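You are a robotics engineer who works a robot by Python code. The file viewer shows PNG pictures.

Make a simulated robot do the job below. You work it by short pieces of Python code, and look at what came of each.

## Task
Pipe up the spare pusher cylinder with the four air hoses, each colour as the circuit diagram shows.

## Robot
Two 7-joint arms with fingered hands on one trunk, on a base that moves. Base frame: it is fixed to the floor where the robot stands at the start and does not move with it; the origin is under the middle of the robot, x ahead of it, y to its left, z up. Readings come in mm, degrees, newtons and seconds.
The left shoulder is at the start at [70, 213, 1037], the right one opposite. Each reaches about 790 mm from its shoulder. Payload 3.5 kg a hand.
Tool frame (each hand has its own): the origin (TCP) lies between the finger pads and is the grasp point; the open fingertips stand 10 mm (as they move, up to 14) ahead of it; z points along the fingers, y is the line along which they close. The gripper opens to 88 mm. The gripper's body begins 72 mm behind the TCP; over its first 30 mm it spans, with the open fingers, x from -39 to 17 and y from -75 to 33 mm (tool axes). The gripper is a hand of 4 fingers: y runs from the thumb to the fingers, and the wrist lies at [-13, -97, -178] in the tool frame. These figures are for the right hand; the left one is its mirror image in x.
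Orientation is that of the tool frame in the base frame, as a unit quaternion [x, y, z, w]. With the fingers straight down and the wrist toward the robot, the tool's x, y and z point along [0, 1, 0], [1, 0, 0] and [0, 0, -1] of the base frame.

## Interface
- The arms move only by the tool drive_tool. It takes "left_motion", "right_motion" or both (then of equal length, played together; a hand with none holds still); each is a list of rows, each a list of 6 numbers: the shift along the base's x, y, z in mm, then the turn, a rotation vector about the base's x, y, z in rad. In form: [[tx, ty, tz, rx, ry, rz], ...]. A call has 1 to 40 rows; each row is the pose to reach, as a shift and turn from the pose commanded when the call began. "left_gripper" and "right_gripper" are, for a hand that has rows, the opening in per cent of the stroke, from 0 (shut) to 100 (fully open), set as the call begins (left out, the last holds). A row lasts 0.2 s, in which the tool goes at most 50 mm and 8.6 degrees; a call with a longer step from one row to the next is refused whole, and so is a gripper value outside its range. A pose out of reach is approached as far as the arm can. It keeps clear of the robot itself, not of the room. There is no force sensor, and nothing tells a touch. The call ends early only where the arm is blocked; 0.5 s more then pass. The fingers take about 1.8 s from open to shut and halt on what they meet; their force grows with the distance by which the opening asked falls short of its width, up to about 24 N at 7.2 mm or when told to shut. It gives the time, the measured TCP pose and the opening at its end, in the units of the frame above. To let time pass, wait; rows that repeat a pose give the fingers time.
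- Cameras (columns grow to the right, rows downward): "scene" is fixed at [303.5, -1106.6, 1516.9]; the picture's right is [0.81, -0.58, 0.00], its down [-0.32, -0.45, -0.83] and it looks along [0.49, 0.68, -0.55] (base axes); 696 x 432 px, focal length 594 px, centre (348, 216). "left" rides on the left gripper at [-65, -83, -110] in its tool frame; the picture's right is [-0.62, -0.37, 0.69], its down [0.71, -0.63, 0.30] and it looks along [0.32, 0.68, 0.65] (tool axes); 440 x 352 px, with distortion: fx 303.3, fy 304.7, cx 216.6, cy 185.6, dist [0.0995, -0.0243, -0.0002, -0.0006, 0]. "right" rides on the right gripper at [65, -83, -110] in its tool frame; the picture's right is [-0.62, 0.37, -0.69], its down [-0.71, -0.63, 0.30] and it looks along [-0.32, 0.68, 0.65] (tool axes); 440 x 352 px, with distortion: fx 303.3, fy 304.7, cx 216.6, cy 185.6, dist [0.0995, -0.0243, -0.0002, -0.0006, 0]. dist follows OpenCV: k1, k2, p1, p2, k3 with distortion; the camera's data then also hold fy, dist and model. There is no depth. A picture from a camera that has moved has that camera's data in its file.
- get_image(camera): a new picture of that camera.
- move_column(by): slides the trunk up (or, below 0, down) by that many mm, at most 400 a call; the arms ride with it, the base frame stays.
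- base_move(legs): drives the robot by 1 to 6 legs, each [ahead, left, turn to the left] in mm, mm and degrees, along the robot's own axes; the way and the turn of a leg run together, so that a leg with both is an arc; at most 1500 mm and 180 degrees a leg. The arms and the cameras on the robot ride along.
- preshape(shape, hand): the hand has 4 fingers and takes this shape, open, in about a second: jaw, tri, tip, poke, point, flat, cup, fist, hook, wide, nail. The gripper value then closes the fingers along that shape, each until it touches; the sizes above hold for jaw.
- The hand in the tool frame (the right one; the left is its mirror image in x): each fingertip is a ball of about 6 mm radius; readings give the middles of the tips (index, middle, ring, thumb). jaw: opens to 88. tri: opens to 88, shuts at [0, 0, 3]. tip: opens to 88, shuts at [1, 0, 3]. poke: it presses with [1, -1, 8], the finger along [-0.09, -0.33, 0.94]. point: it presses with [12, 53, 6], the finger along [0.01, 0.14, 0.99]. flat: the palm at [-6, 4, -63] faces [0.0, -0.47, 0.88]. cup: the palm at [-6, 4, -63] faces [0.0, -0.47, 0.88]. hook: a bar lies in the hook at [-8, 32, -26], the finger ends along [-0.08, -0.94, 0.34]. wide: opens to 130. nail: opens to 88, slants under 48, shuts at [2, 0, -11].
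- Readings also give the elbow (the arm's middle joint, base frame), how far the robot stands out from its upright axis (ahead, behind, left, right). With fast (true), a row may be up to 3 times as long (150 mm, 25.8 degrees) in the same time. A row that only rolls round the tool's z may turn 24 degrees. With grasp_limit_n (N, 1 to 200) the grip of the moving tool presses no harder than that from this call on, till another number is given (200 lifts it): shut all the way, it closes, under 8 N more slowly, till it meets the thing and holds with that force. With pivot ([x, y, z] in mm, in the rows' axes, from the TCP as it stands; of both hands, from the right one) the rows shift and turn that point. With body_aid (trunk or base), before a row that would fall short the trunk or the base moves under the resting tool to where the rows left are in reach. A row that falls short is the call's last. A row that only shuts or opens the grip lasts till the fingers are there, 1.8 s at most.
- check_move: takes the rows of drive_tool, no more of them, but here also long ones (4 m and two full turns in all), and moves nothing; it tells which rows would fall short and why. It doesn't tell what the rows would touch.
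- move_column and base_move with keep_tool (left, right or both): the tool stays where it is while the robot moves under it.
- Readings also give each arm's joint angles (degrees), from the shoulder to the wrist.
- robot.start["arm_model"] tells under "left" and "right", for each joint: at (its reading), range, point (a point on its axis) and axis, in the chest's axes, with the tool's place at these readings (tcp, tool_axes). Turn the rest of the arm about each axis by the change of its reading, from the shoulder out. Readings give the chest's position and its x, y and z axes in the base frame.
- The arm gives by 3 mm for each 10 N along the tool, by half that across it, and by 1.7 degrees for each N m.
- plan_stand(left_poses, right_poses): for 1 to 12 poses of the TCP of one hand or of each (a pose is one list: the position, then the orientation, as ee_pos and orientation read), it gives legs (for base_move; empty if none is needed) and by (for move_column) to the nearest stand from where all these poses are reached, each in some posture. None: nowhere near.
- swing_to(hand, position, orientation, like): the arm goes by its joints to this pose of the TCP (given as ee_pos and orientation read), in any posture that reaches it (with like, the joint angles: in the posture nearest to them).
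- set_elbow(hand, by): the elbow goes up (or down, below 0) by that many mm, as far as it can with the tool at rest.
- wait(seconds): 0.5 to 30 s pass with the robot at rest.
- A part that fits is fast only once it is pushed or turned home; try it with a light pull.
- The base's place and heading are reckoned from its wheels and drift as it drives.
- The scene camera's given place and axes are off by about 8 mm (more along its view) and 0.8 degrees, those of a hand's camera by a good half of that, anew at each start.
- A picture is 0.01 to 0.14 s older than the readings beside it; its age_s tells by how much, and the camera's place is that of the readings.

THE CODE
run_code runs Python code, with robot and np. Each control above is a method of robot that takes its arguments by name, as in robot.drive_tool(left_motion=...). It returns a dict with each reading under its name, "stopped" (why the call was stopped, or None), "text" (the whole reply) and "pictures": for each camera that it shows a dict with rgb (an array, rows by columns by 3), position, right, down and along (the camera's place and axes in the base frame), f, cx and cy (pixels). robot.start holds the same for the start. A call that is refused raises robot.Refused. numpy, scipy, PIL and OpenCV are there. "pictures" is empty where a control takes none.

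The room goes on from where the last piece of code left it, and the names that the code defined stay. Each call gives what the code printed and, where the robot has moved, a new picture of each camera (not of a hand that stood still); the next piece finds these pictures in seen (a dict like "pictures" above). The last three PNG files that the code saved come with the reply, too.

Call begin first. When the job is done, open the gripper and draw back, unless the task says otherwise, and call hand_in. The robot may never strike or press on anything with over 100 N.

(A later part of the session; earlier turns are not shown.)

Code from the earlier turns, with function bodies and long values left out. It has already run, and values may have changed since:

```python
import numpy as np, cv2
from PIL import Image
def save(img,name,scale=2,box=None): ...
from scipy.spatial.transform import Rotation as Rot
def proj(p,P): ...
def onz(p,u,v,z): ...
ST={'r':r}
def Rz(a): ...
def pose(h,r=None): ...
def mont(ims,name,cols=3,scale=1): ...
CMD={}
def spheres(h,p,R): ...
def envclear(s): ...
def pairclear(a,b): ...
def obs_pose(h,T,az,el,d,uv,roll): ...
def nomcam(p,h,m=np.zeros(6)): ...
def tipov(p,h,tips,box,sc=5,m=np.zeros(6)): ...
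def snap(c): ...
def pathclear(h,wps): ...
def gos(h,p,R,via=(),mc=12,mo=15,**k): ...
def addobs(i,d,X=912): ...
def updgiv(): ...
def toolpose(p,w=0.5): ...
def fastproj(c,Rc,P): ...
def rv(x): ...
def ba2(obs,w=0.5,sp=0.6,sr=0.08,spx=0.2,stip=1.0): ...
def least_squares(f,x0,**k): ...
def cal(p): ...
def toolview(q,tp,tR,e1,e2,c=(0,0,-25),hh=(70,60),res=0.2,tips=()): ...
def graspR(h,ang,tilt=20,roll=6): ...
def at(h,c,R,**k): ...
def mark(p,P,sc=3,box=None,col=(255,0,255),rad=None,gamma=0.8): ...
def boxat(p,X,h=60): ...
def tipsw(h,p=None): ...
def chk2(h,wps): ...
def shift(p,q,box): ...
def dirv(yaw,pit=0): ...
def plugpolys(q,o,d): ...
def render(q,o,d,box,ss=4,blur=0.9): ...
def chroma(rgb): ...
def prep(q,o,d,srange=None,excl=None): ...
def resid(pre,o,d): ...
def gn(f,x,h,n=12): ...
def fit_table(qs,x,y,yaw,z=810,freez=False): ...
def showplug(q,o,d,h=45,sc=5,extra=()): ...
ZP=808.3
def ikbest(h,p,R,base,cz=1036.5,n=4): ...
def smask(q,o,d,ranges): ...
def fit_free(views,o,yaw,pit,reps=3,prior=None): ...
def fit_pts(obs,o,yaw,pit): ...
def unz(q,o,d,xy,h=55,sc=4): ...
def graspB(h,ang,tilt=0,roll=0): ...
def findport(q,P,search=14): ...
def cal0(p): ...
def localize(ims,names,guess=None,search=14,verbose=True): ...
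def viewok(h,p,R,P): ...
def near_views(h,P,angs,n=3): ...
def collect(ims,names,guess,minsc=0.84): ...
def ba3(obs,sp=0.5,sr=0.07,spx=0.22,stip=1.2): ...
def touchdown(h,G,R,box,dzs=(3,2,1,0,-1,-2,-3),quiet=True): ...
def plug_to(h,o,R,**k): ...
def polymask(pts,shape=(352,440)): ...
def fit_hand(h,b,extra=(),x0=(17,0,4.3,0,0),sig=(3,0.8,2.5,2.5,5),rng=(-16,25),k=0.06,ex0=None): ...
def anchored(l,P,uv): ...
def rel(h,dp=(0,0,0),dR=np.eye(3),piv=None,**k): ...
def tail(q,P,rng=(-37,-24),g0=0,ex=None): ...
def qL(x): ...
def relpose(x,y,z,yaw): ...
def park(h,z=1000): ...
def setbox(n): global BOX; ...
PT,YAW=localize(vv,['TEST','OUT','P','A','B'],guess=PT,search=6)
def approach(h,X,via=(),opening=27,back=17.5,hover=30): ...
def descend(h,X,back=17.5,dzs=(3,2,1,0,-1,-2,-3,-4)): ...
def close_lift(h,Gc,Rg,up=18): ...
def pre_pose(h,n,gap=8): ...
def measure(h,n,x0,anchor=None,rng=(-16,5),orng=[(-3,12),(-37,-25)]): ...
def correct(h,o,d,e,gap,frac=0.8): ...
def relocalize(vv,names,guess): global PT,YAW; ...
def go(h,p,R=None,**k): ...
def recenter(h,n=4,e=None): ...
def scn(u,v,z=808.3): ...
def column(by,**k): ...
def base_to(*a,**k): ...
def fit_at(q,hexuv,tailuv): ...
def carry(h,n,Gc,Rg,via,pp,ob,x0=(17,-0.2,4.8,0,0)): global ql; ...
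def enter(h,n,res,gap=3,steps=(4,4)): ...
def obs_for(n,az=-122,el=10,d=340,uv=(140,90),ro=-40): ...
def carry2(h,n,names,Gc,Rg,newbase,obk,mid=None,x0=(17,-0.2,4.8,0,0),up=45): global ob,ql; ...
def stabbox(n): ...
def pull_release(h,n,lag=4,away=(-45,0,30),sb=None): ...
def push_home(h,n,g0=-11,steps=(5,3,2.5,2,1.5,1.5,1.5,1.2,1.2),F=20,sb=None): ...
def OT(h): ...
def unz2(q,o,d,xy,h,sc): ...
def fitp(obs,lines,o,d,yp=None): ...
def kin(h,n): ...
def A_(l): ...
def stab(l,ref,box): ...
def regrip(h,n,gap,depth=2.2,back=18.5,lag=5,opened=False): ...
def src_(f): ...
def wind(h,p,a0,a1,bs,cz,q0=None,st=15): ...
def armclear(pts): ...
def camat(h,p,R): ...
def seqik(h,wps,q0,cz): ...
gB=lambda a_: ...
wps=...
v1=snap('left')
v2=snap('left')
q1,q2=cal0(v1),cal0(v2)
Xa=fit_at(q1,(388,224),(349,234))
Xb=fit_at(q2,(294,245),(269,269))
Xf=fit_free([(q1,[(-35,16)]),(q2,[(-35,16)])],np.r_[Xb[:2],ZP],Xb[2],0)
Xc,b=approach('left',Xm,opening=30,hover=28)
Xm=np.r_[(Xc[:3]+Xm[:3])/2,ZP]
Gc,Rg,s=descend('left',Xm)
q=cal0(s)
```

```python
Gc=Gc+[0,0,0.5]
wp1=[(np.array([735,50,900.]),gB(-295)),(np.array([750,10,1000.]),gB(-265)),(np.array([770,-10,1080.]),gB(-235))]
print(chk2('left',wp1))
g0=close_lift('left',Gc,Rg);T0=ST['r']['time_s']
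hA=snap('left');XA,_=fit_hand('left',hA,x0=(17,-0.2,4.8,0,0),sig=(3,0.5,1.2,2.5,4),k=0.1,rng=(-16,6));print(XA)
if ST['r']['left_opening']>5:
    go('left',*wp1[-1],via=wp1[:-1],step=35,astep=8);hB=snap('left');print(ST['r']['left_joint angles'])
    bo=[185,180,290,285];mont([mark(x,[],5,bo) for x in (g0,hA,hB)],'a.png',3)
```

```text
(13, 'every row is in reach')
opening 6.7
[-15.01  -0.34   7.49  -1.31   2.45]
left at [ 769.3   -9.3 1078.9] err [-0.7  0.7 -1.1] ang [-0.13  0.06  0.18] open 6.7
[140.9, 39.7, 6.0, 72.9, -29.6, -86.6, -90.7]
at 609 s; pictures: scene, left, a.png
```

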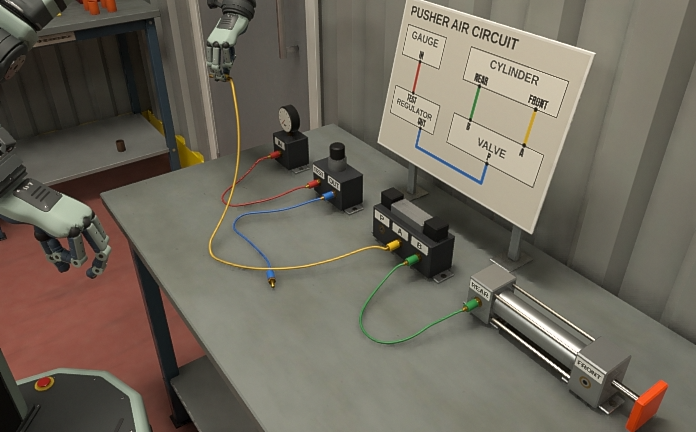

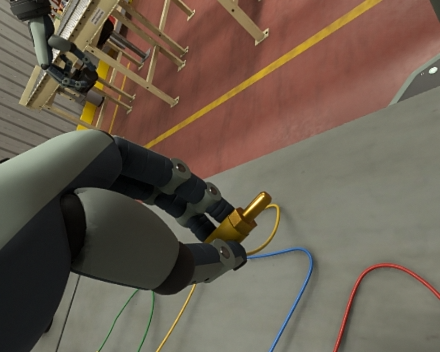

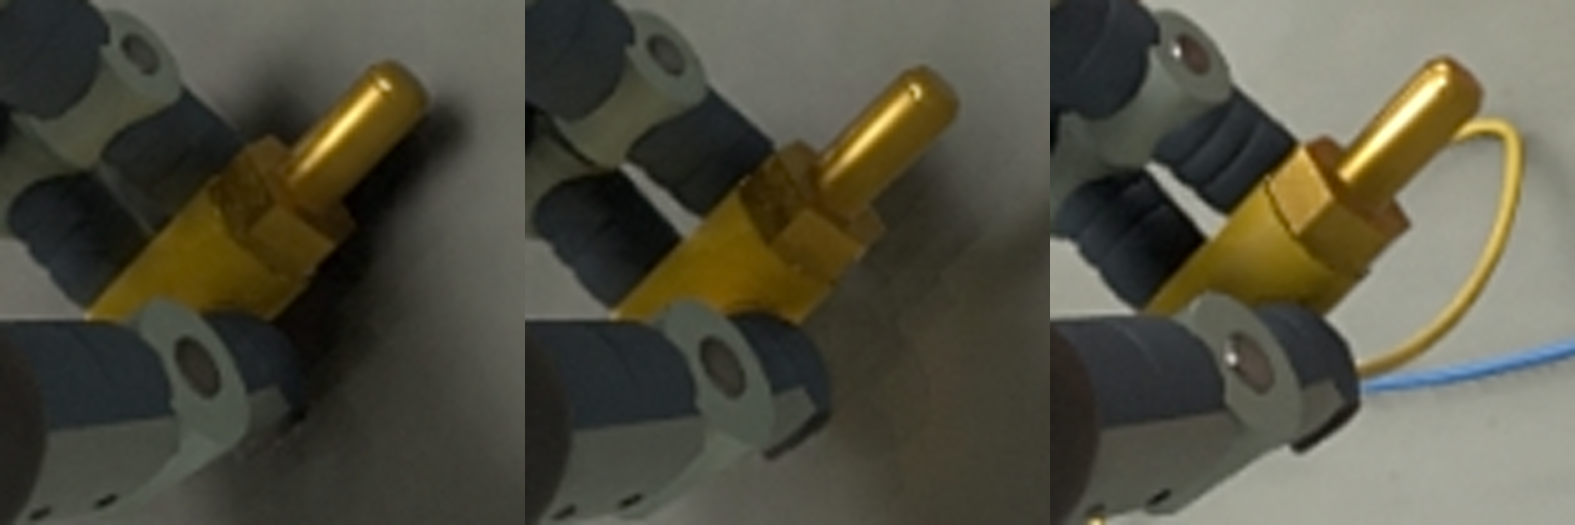

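```python
base_to(20,-400,-40.2);s1=snap('scene');h1=snap('left');print(ST['r']['left_opening'],CMD['left'][0])
wp2=[(np.array([610,-440,1085.]),gB(-180)),(np.array([640,-440,1060.]),gB(-110))]
go('left',*wp2[-1],via=wp2[:-1],step=35,astep=8.3);h2=snap('left');print(ST['r']['left_joint angles'],ST['r']['time_s']-T0)
mont([mark(x,[],5,bo) for x in (hB,h1,h2)],'a.png',3);save(s1['rgb'],'b.png',1)
```

```text
right cmd-vs-read [ 1.46  2.33 -0.2 ] [0.05 0.02 0.31]
left cmd-vs-read [ 0.2   4.94 -0.5 ] [-0.    0.09  0.21]
base [21.1, -402.6, -40.9] [567.0, 265.0, 501.0, 537.0]
7.0 [ 588.   -479.57 1079.65]
left at [ 639.  -438.7 1059.2] err [-1.   1.3 -0.8] ang [ 0.01 -0.27  0.03] open 5.2
[161.6, 4.0, -26.6, 119.3, -7.2, 0.2, -1.0] 10.5
at 617 s; pictures: scene, right, left, a.png, b.png
```

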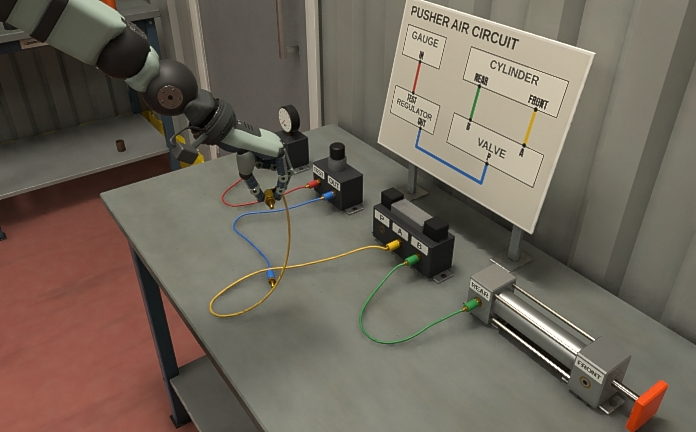

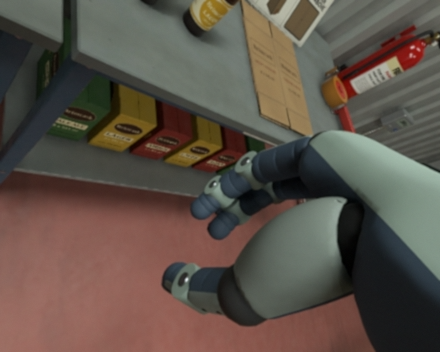

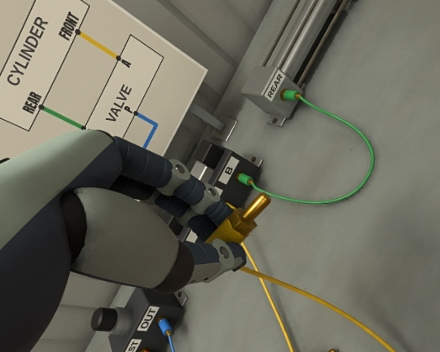

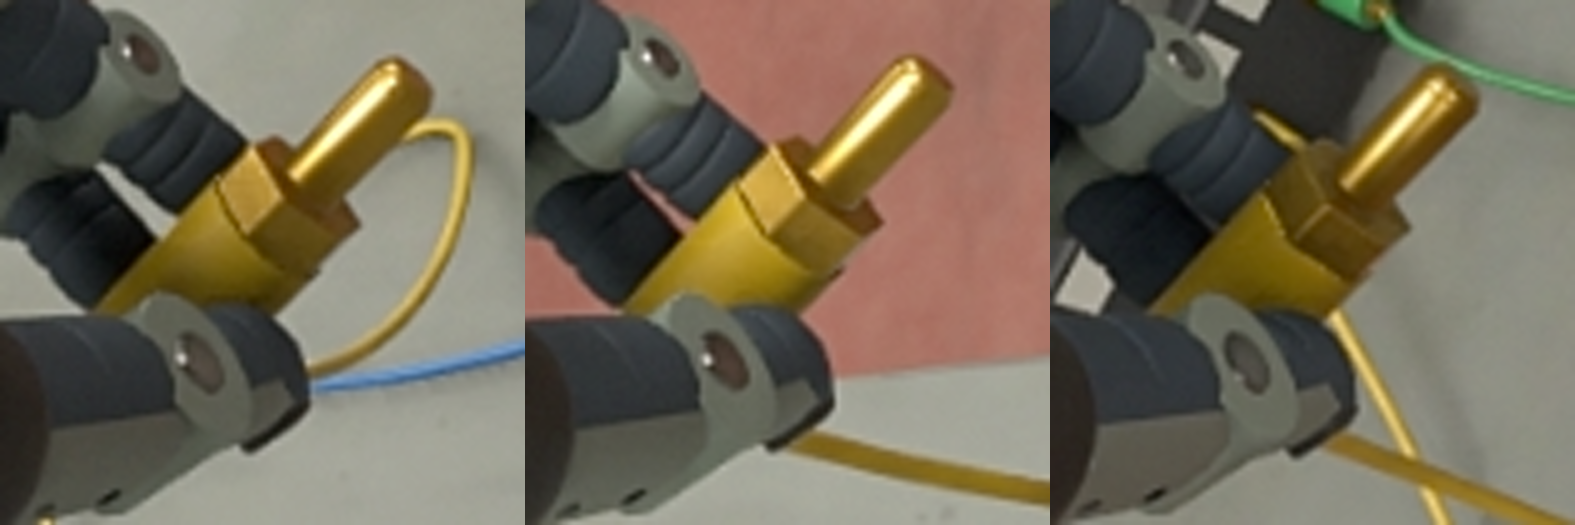

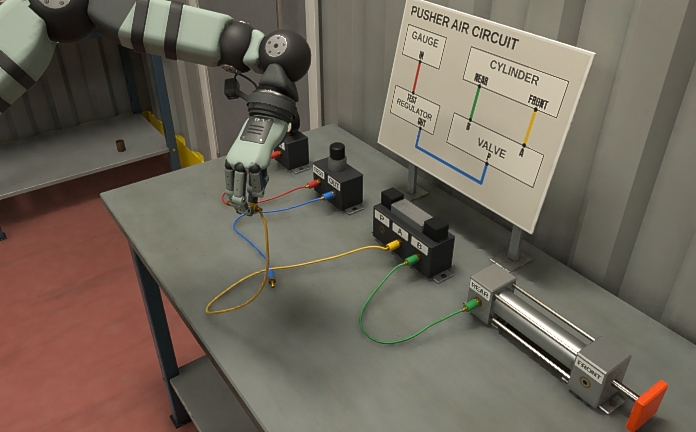

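```python
print([x['r']['left_fingertips'] for x in (hA,hB,h1,h2)])
base_to(215,-840,-38);h3=snap('left');print(ST['r']['left_opening'],CMD['left'][0])
wp3=[(np.array([800,-830,950.]),gB(-70)),(np.array([790,-810,850.]),gB(-25))]
go('left',*wp3[-1],via=wp3[:-1],step=40,astep=8.3);h4=snap('left');print(ST['r']['left_joint angles'],ST['r']['time_s']-T0,ST['r']['left_fingertips'])
mont([mark(x,[],5,bo) for x in (h2,h3,h4)],'a.png',3)
```

```text
[[[-9.1, 8.8, 3.7], [7.8, 11.2, 3.7], [21.7, -5.5, -52.5], [0.5, -13.3, 2.9]], [[-8.3, 10.1, 4.2], [7.8, 11.2, 3.7], [22.5, -4.2, -54.2], [-1.0, -12.3, 2.7]], [[-7.3, 9.8, 4.0], [7.1, 10.5, 3.8], [22.5, -4.2, -54.2], [-1.0, -12.3, 2.7]], [[-7.3, 9.8, 4.0], [7.1, 10.5, 3.8], [22.5, -4.2, -54.2], [-0.1, -12.2, 3.0]]]
right cmd-vs-read [2.1  0.53 0.  ] [-0.13  0.07  0.38]
left cmd-vs-read [-0.55  3.04  0.  ] [-0.03 -0.32  0.13]
base [210.5, -839.0, -38.2] [531.0, 265.0, 422.0, 536.0]
5.7 [ 833.38 -842.32 1059.8 ]
left at [ 788.2 -810.4  849.3] err [-1.8 -0.4 -0.7] ang [0.67 0.14 0.03] open 5.6
[118.4, -7.5, -8.9, 102.9, 32.6, -24.0, 92.7] 17.399999999999977 [[-8.2, 9.5, 3.0], [7.9, 9.7, 3.4], [22.5, -4.2, -54.2], [-0.9, -12.7, 3.1]]
at 624 s; pictures: scene, right, left, a.png
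```

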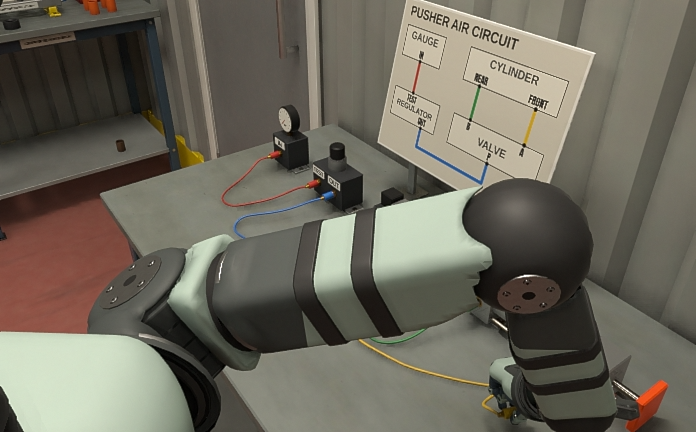

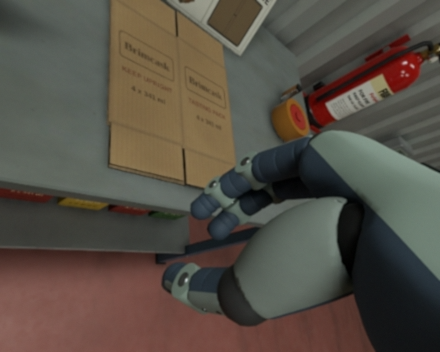

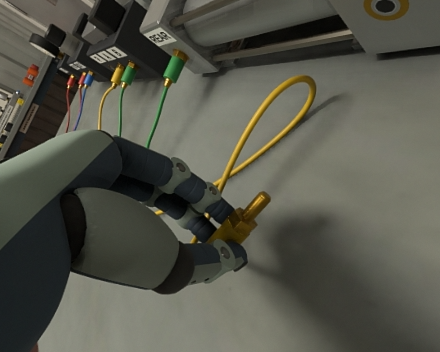

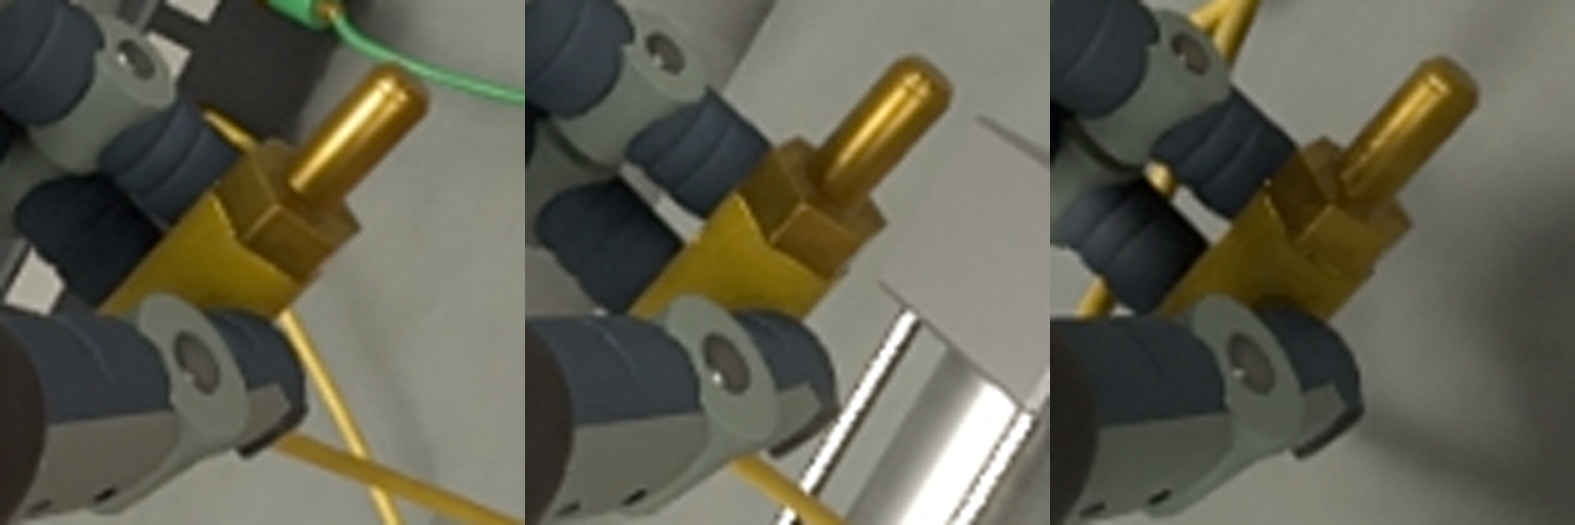

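```python
for p_,a_ in [((640,-980,900),-45),((620,-960,900),-25),((660,-1000,900),-25),((600,-930,900),-60)]:
    w_=[(np.array(p_,float),gB(a_))];print(p_,a_,chk2('left',w_),pathclear('left',w_))
q=cal0(h4)
for uv in [(155,210),(218,188),(290,125),(335,97)]: print(onz(q,*uv,804))
print(ST['r']['right_ee_pos'],ST['r']['right_elbow'],ST['r']['left_elbow'])
```

```text
(640, -980, 900) -45 (7, 'every row is in reach') (np.float64(8.171220932282367), np.float64(221.99810367986822))
(620, -960, 900) -25 (7, 'every row is in reach') (np.float64(11.219607583792282), np.float64(223.55873466996457))
(660, -1000, 900) -25 (7, 'every row is in reach') (np.float64(-28.0), np.float64(226.8682928063983))
(600, -930, 900) -60 (7, 'every row is in reach') (np.float64(38.094557584733934), np.float64(254.46338333029132))
[ 762.61 -649.78  804.  ]
[ 810.38 -732.51  804.  ]
[ 871.   -777.26  804.  ]
[ 892.08 -802.64  804.  ]
[397.2, -1363.1, 1074.1] [53.8, -1301.6, 1290.1] [590.0, -905.8, 1271.2]
at 624 s; pictures: scene
```

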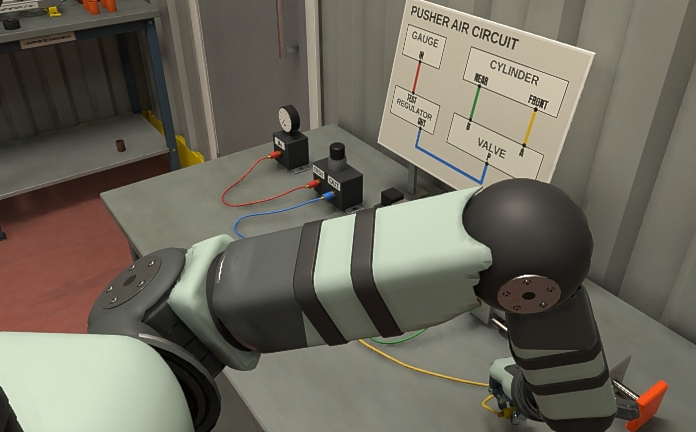

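```python
w_=[(np.array([720,-850,930.]),gB(-50)),(np.array([620,-920,960.]),gB(-75))]
print(chk2('left',w_),pathclear('left',w_))
gos('left',*w_[-1],via=w_[:-1],step=35,astep=8);h5=snap('left');print(ST['r']['left_joint angles'],ST['r']['left_elbow'],ST['r']['time_s']-T0,ST['r']['left_fingertips'])
```

```text
(8, 'every row is in reach') (np.float64(44.969557584733934), np.float64(272.8170155792641))
left at [ 618.5 -919.2  959.3] err [-1.5  0.8 -0.7] ang [ 0.18 -0.21  0.05] open 5.6
[149.3, -10.0, 39.0, 141.2, 54.5, -6.2, 84.3] [485.2, -870.0, 1390.2] 19.699999999999932 [[-8.2, 9.5, 3.0], [7.9, 9.7, 3.4], [22.5, -4.2, -54.2], [-0.9, -12.7, 3.1]]
at 626 s; pictures: scene, left
```

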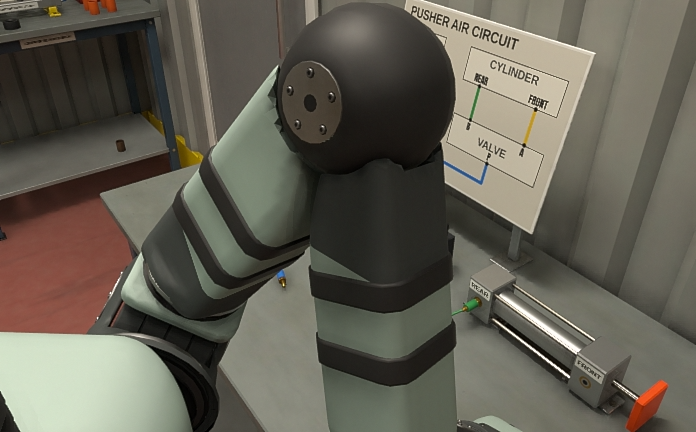

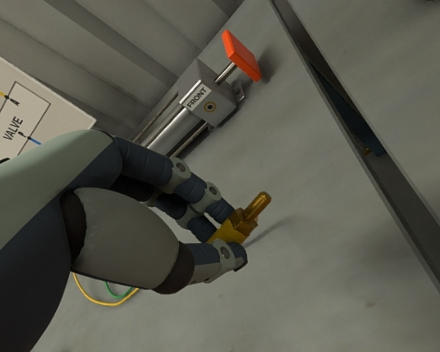

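```python
pv,Rv=obs_pose('right',np.array([700,-780,830.]),-122,25,620,(110,130),-30);print(pv)
w_=[(pv,Rv)];print(chk2('right',w_),pathclear('right',w_))
gos('right',pv,Rv,step=45,astep=8.3,hold=1);r1=snap('right');print(ST['r']['right_joint angles'],ST['r']['right_elbow'])
Image.fromarray(np.rot90(mark(r1,[],2.5,gamma=0.65)).copy()).save('a.png')
```

```text
[  524.72 -1174.75  1058.98]
(17, 'every row is in reach') (np.float64(152.0437518467165), np.float64(110.5814943468566))
right at [  527.4 -1171.9  1061. ] err [2.68 2.85 2.02] ang [-0.03 -0.14  0.16] open 23.7
[123.1, 51.1, 53.3, 108.1, 5.2, -44.0, -122.3] [146.3, -1326.2, 1251.8]
at 629 s; pictures: scene, right, a.png
```

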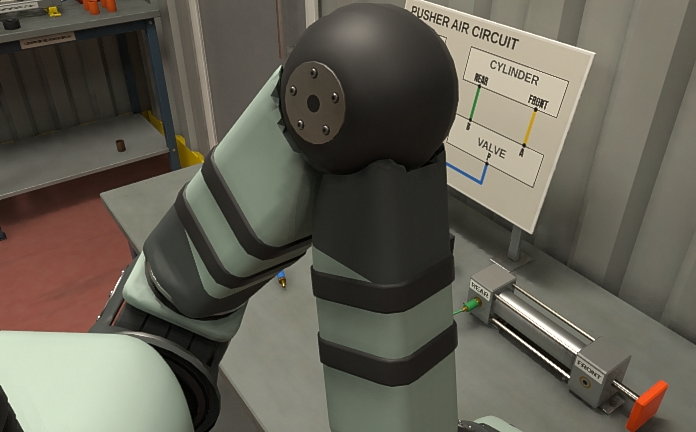

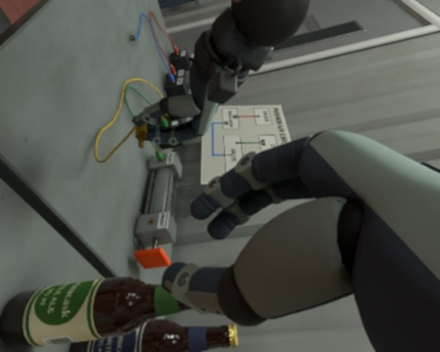

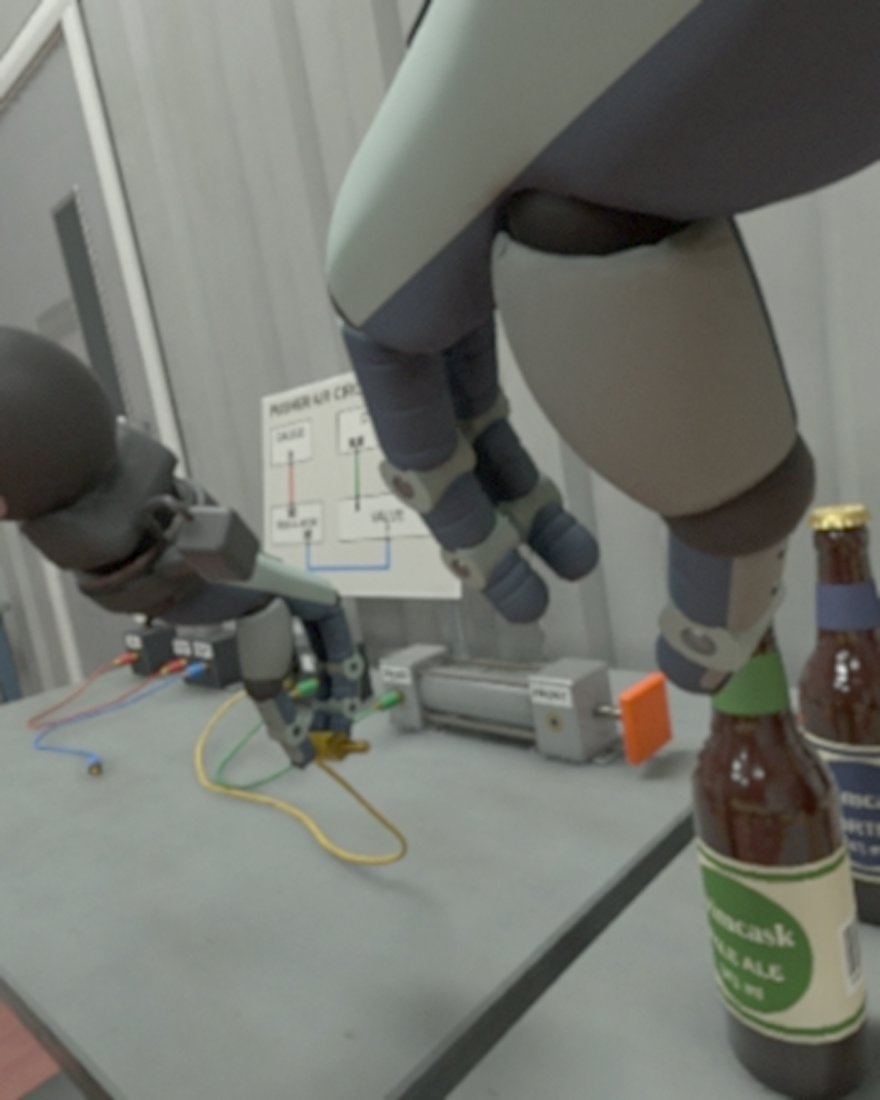

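```python
base_to(243,-858,-34.5);print(CMD['left'][0],CMD['right'][0],envclear(spheres('right',*pose('right'))))
w_=[(np.array([760,-890,970.]),gB(-50)),(np.array([840,-880,935.]),gB(-25)),(np.array([835,-865,880.]),graspB('left',-25,10))]
print(chk2('left',w_),pathclear('left',w_))
gos('left',*w_[-1],via=w_[:-1],step=35,astep=8,hold=1);h6=snap('left');r2=snap('right');print(ST['r']['left_joint angles'],ST['r']['time_s']-T0,ST['r']['left_fingertips'])
Image.fromarray(np.rot90(mark(r2,[],2.5,gamma=0.65)).copy()).save('a.png')
```

```text
right cmd-vs-read [ 0.06 -0.5   1.32] [ 0.02 -0.15 -0.52]
left cmd-vs-read [-2.   -2.04 -0.6 ] [ 0.2  -0.23 -0.36]
base [242.8, -853.7, -34.0] [507.0, 265.0, 274.0, 505.0]
[ 656.6  -910.08  958.7 ] [  581.27 -1170.35  1058.64] 95.99254486609189
(10, 'every row is in reach') (np.float64(50.47525320746007), np.float64(112.24141264414158))
left at [ 835.4 -865.4  879.3] err [ 0.4 -0.4 -0.7] ang [ 0.19 -0.15 -0.04] open 7.1
[122.7, 4.4, 13.5, 100.2, 54.4, -14.0, 87.7] 28.199999999999932 [[-7.8, 9.8, 4.0], [8.4, 9.4, 3.2], [22.5, -4.2, -54.2], [-1.8, -11.4, 3.4]]
at 634 s; pictures: scene, right, left, a.png
```

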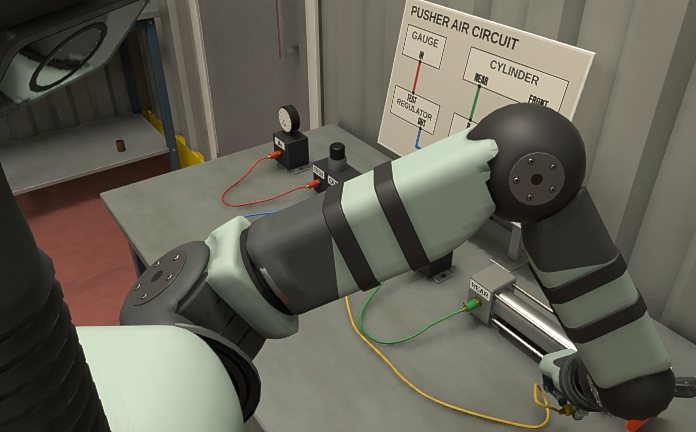

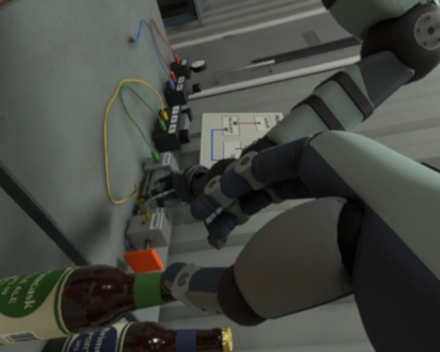

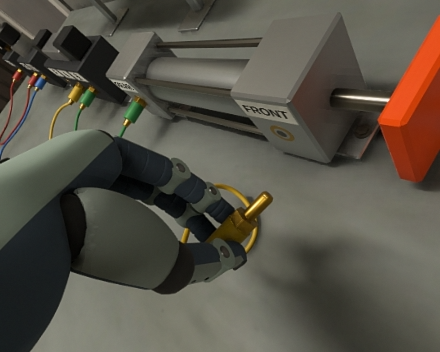

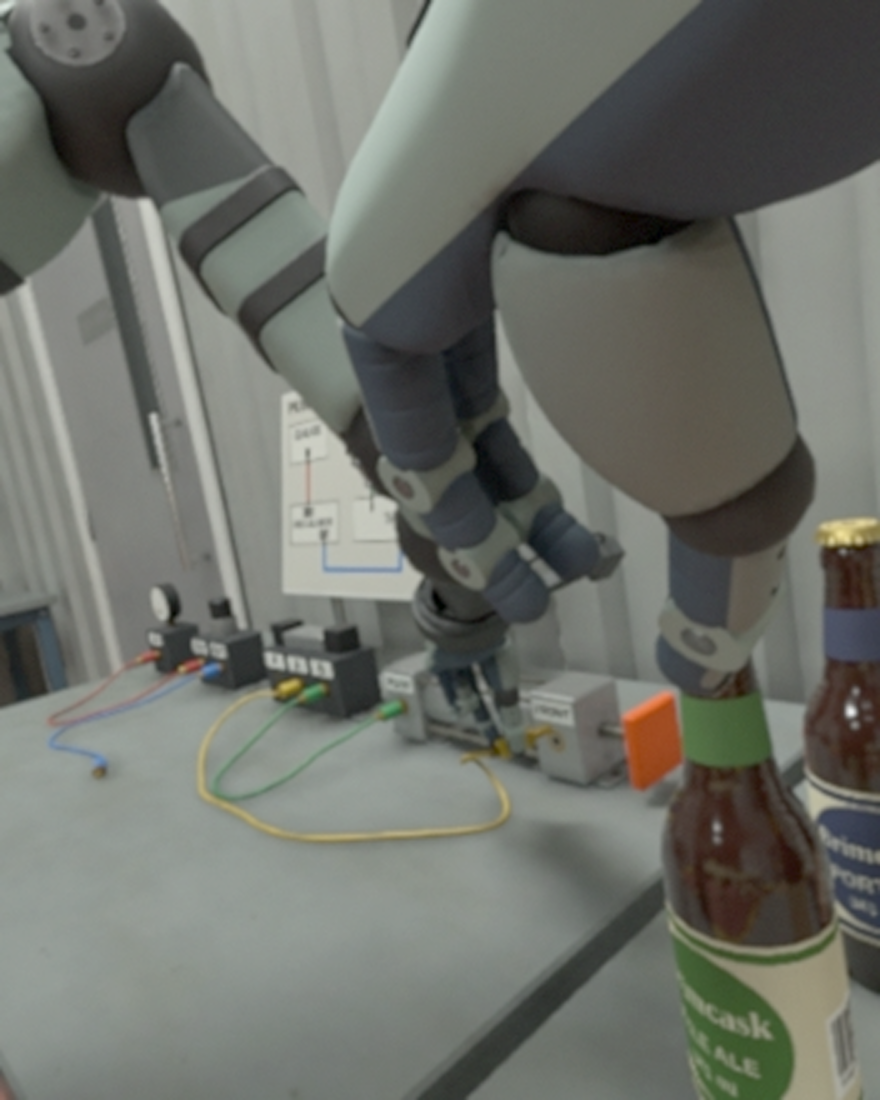

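```python
gos('left',np.array([812,-835,878.]),graspB('left',-8,22),step=35,astep=8,hold=2,mc=0);h7=snap('left')
PTold=dict(PT)
for x in (h6,h7):
    q=cal0(x);f=findport(q,PT['FRONT'],22);print(f and (f[0],len(f[1]),f[2:],onz(q,*f[0],840.1),q['position']))
relocalize([h6,h7],('FRONT',),PTold)
```

```text
left at [ 812.3 -834.5  877.6] err [ 0.3  0.5 -0.4] ang [-0.07 -0.07 -0.07] open 7.1
(array([281.44, 133.25]), 1, (0.9195898175239563, np.float64(4.417852738979827)), array([ 916.87, -836.31,  840.1 ]), array([ 840.55, -969.18, 1001.36]))
(array([377.14, 154.49]), 2, (0.9690229296684265, np.float64(4.093168983284028)), array([ 915.64, -837.3 ,  840.1 ]), array([ 820.55, -928.7 , 1007.27]))
363 FRONT [281.45 133.24] 3 0.93 4.3
365 FRONT [377.14 154.49] 4 0.97 4.0
shift [ 6.    0.38 -1.01] yaw -0.17 cost 4.3 n 9
[[-0.36 -0.28 -0.3 ]
 [ 0.35  0.28  0.37]]
{'FRONT': array([ 916.7 , -836.18,  839.15])}
at 636 s; pictures: scene, left
```

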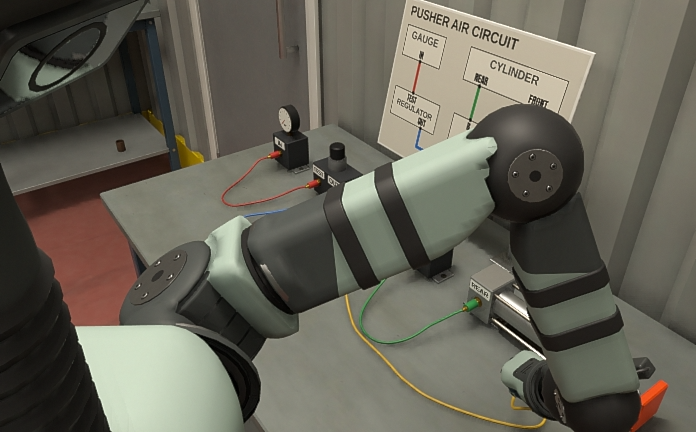

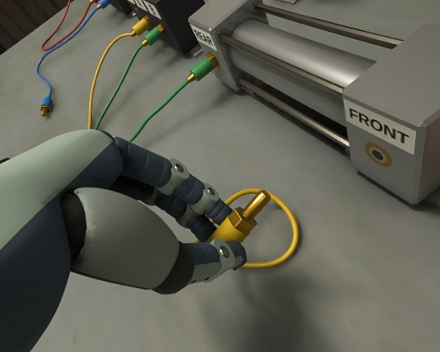

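```python
n='FRONT';h='left';dl=np.array([916.2,-836.9,840.0])-PT[n]
for k_ in PT: PT[k_]=PT[k_]+dl
setbox(n);recenter(h,2)
ob=obs_for(n,az=-154,el=10,d=320,uv=(140,90),ro=-40)
pq=pre_pose(h,n,35);pq=(pq[0]+[0,12,12],pq[1])
go(h,*pq,step=30,astep=8)
via=[(np.array([600,-1060,1010.]),Rot.from_rotvec(Rot.from_matrix(ob[1]@CMD['right'][1].T).as_rotvec()*0.7).as_matrix()@CMD['right'][1]),(ob[0]+[-70,-10,30],ob[1])]
print(chk2('right',via+[ob]),pathclear('right',via+[ob]))
gos('right',*ob,via=via,hold=2,mc=30,mo=15,step=40,astep=8);l0=snap('right');print(ST['r']['right_joint angles'],ST['r']['right_elbow'])
f=findport(cal0(l0),PT[n],8);print(f)
Image.fromarray(np.rot90(mark(l0,[],4,[40,0,240,200],gamma=0.65)).copy()).save('a.png')
```

```text
recenter left [ 0.35  0.05 -0.55  0.06 -0.11 -0.06]
left at [ 846.9 -823.   856.1] err [-1.15  0.85  0.01] ang [ 0.28 -0.05 -0.08] open 6.4
(13, 'every row is in reach') (np.float64(38.45282898973532), np.float64(29.33136818503722))
right at [ 773.8 -978.3  893.8] err [ 0.02  2.54 -0.57] ang [ 0.15  0.23 -0.01] open 23.7
[85.9, 2.8, 59.9, 92.5, -13.7, 37.6, -123.3] [431.8, -1228.4, 1115.7]
(array([140.9 ,  95.79]), {(-1, -1): array([158.58, 117.11])}, 0.9778899550437927, np.float64(1.3113982538308766))
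at 639 s; pictures: scene, right, left, a.png
```

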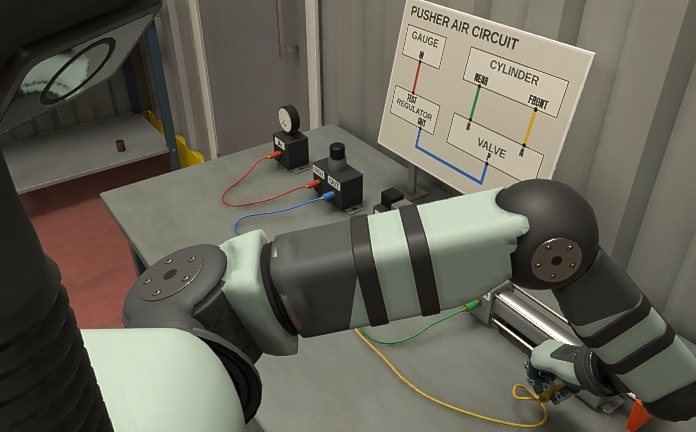

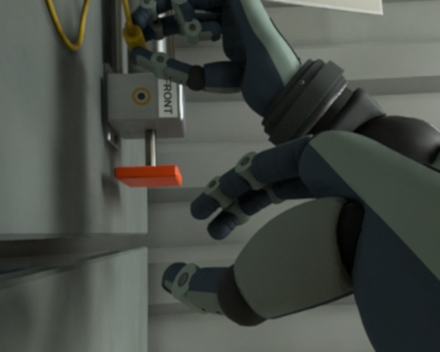

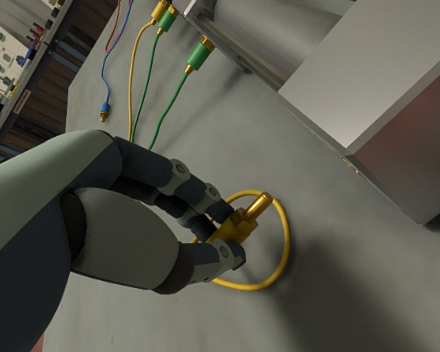

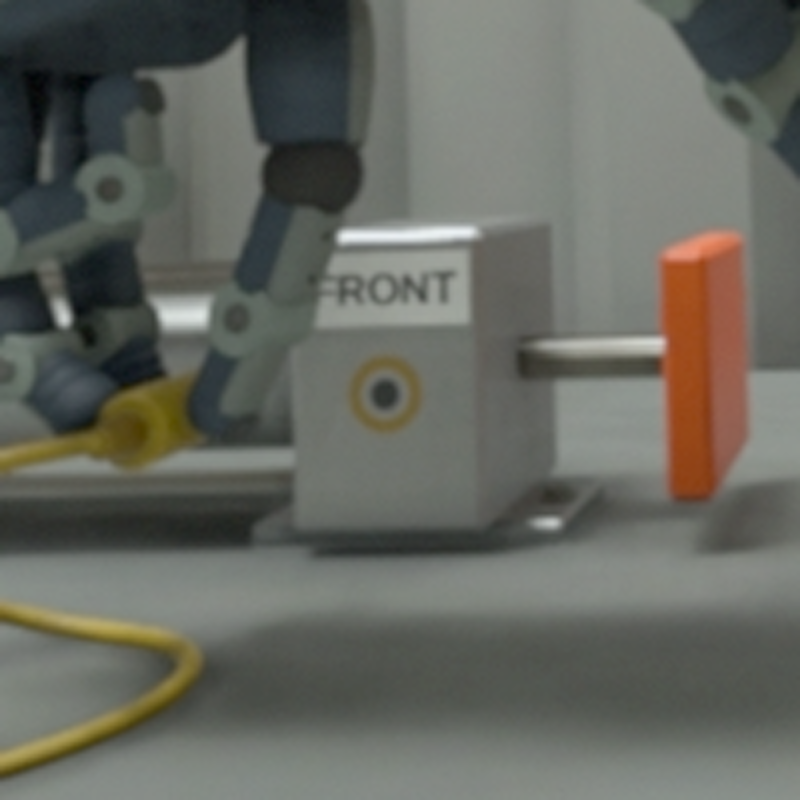

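```python
ql,off=anchored(l0,PT[n],f[0]);print('anchor',off)
pp=pre_pose(h,n,10);go(h,*pp,step=12,hold=2)
bob=snap('left');lob=snap('right')
sb=[105,100,190,190]
def grid(q,bx,P=(),sc=10,gamma=0.55,st=10):
    im=mark(q,P,sc,bx,gamma=gamma)
    for u in range((bx[0]//st+1)*st,bx[2],st): x=int((u-bx[0]+0.5)*sc);cv2.putText(im,str(u),(x-12,12),0,0.4,(0,255,255),1);cv2.line(im,(x,14),(x,22),(0,255,255),1)
    for v in range((bx[1]//st+1)*st,bx[3],st): y=int((v-bx[1]+0.5)*sc);cv2.putText(im,str(v),(0,y+4),0,0.4,(0,255,255),1);cv2.line(im,(24,y),(32,y),(0,255,255),1)
    return im
q,sh=stab(lob,ql,sb);print('shift',sh)
X1_,(o,d)=fit_hand(h,bob,x0=(16,-1.0,5.3,0,0),sig=(3,0.4,0.8,2.5,4),k=0.15,rng=(-16,6));print('own',X1_,Rz(-YAW)@(o+16*d-PT[n]))
print(proj(q,np.array([PT[n],o+16*d,o-28*d,o-35.5*d])))
mont([grid(q,[95,25,165,110],[PT[n],o+16*d,o-35.5*d,o-28*d]),showplug(cal0(bob),o,d,45,8)],'a.png',2)
```

```text
anchor [ 0.11 -0.13  0.25]
left at [ 872.6 -836.   845.1] err [-0.45 -0.08  1.01] ang [-0.18  0.07 -0.2 ] open 6.2
shift [-0.42 -0.01]
own [-14.25  -1.21   6.38  -1.11   0.46] [-13.09  -1.17  -1.32]
[[140.48  95.78]
 [136.23  90.82]
 [122.73  64.15]
 [119.92  58.58]]
at 641 s; pictures: scene, left, a.png
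```

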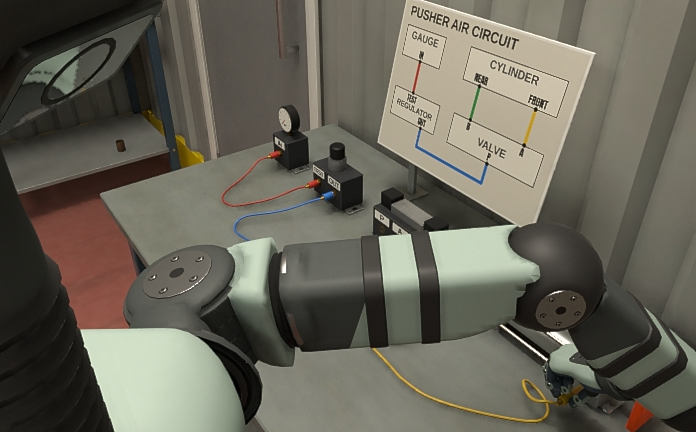

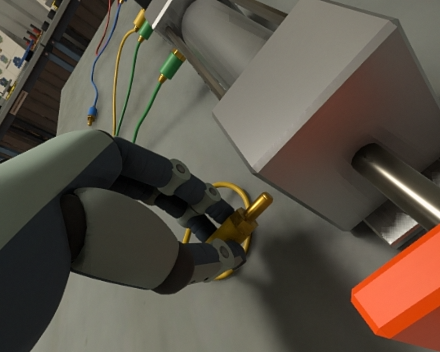

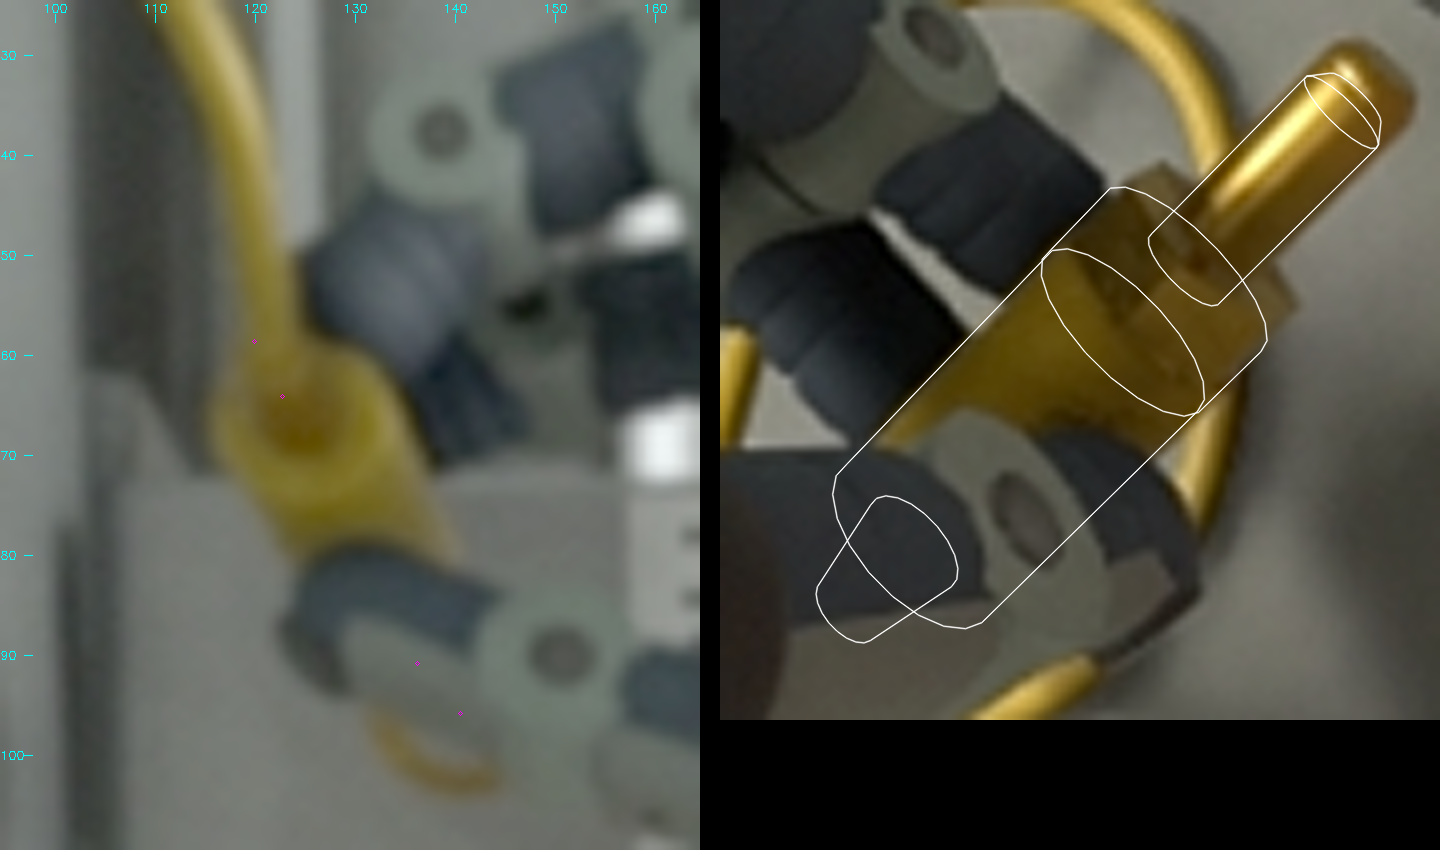

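```python
qo=cal0(bob);tp,R=toolpose(bob)
own=[(qo,s_,proj(qo,o+(s_+2.8)*d)[0]+[0.1,0.1],0.5) for s_ in (16,0,-6,-16)]
o2,d2,rs=fitp(own+[(q,-28,np.array([124.4,65.8]),0.5)],[(q,-8,np.array([124.4,65.8]),np.array([132.2,80.]),0.6)],o,d,yp=-1.4)
e2=Rz(-YAW)@(o2+16*d2-PT[n]);print(rs,'e',e2,'inhand',R.T@(o2-tp),'yaw',np.degrees(np.arctan2(d2[1],d2[0]))-YAW,'pitch',np.degrees(np.arcsin(d2[2])))
oh=R.T@(o2-tp);dh=R.T@d2
mont([showplug(qo,o2,d2,45,7),showplug(q,o2,d2,32,10,[PT[n]])],'a.png',2)
```

```text
[-0.    0.46 -0.33 -0.02 -0.37 -0.28 -0.34 -0.77 -0.34  1.03 -1.33  0.26] e [-10.01  -2.48  -0.08] inhand [-17.39  -1.97   5.5 ] yaw -3.1104608303267733 pitch 2.4531496912658515
at 641 s; pictures: a.png
```

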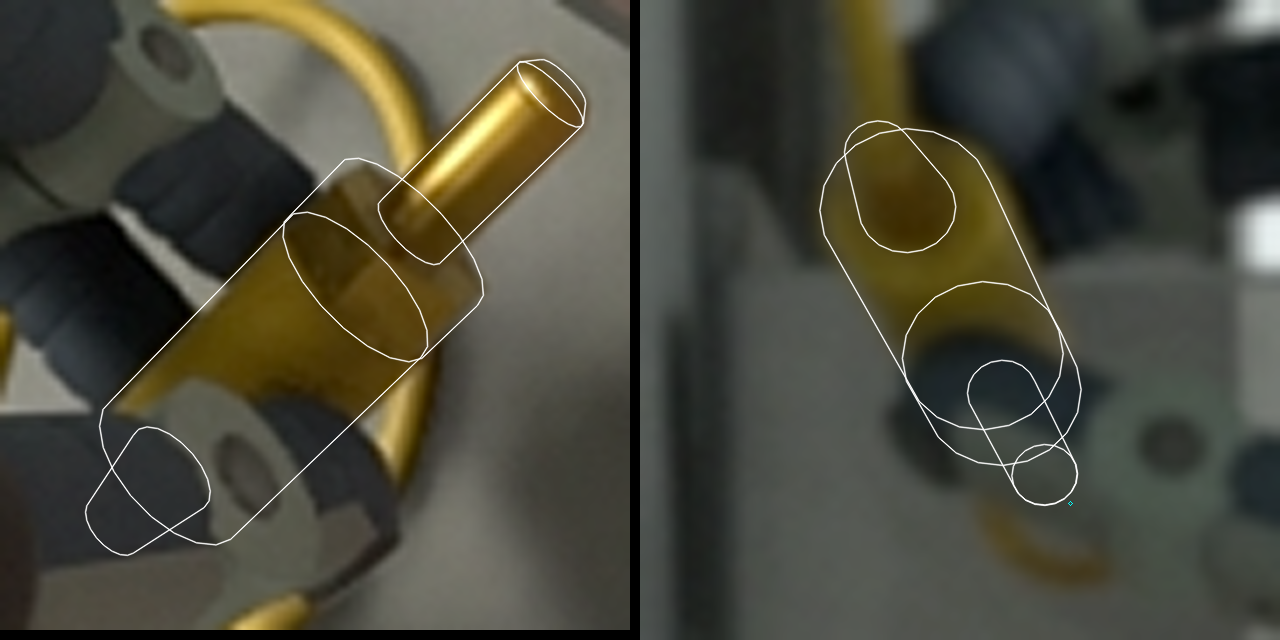

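```python
p_back,R_back=CMD[h]
pt_=(p_back+[-5,8,4],Rz(-25)@R_back);print(pathclear(h,[pt_]))
gos(h,*pt_,hold=2,mc=-10,mo=12)
b8=snap('left');l8=snap('right');q8,sh=stab(l8,ql,sb);t_,R_=toolpose(b8);o8,d8=t_+R_@oh,R_@dh
print(sh,proj(q8,np.array([o8+16*d8,o8,o8-28*d8])))
mont([grid(q8,[100,25,165,110]),showplug(q8,o8,d8,35,10)],'a.png',2)
```

```text
(np.float64(18.45289999369318), np.float64(18.396701840434815))
left at [ 867.1 -828.7  846.6] err [-0.95 -0.78 -1.49] ang [-0.06  0.08 -0.19] open 6.2
[ 0.03 -0.11] [[139.22  94.67]
 [134.76  79.22]
 [125.65  47.91]]
at 643 s; pictures: scene, left, a.png
```

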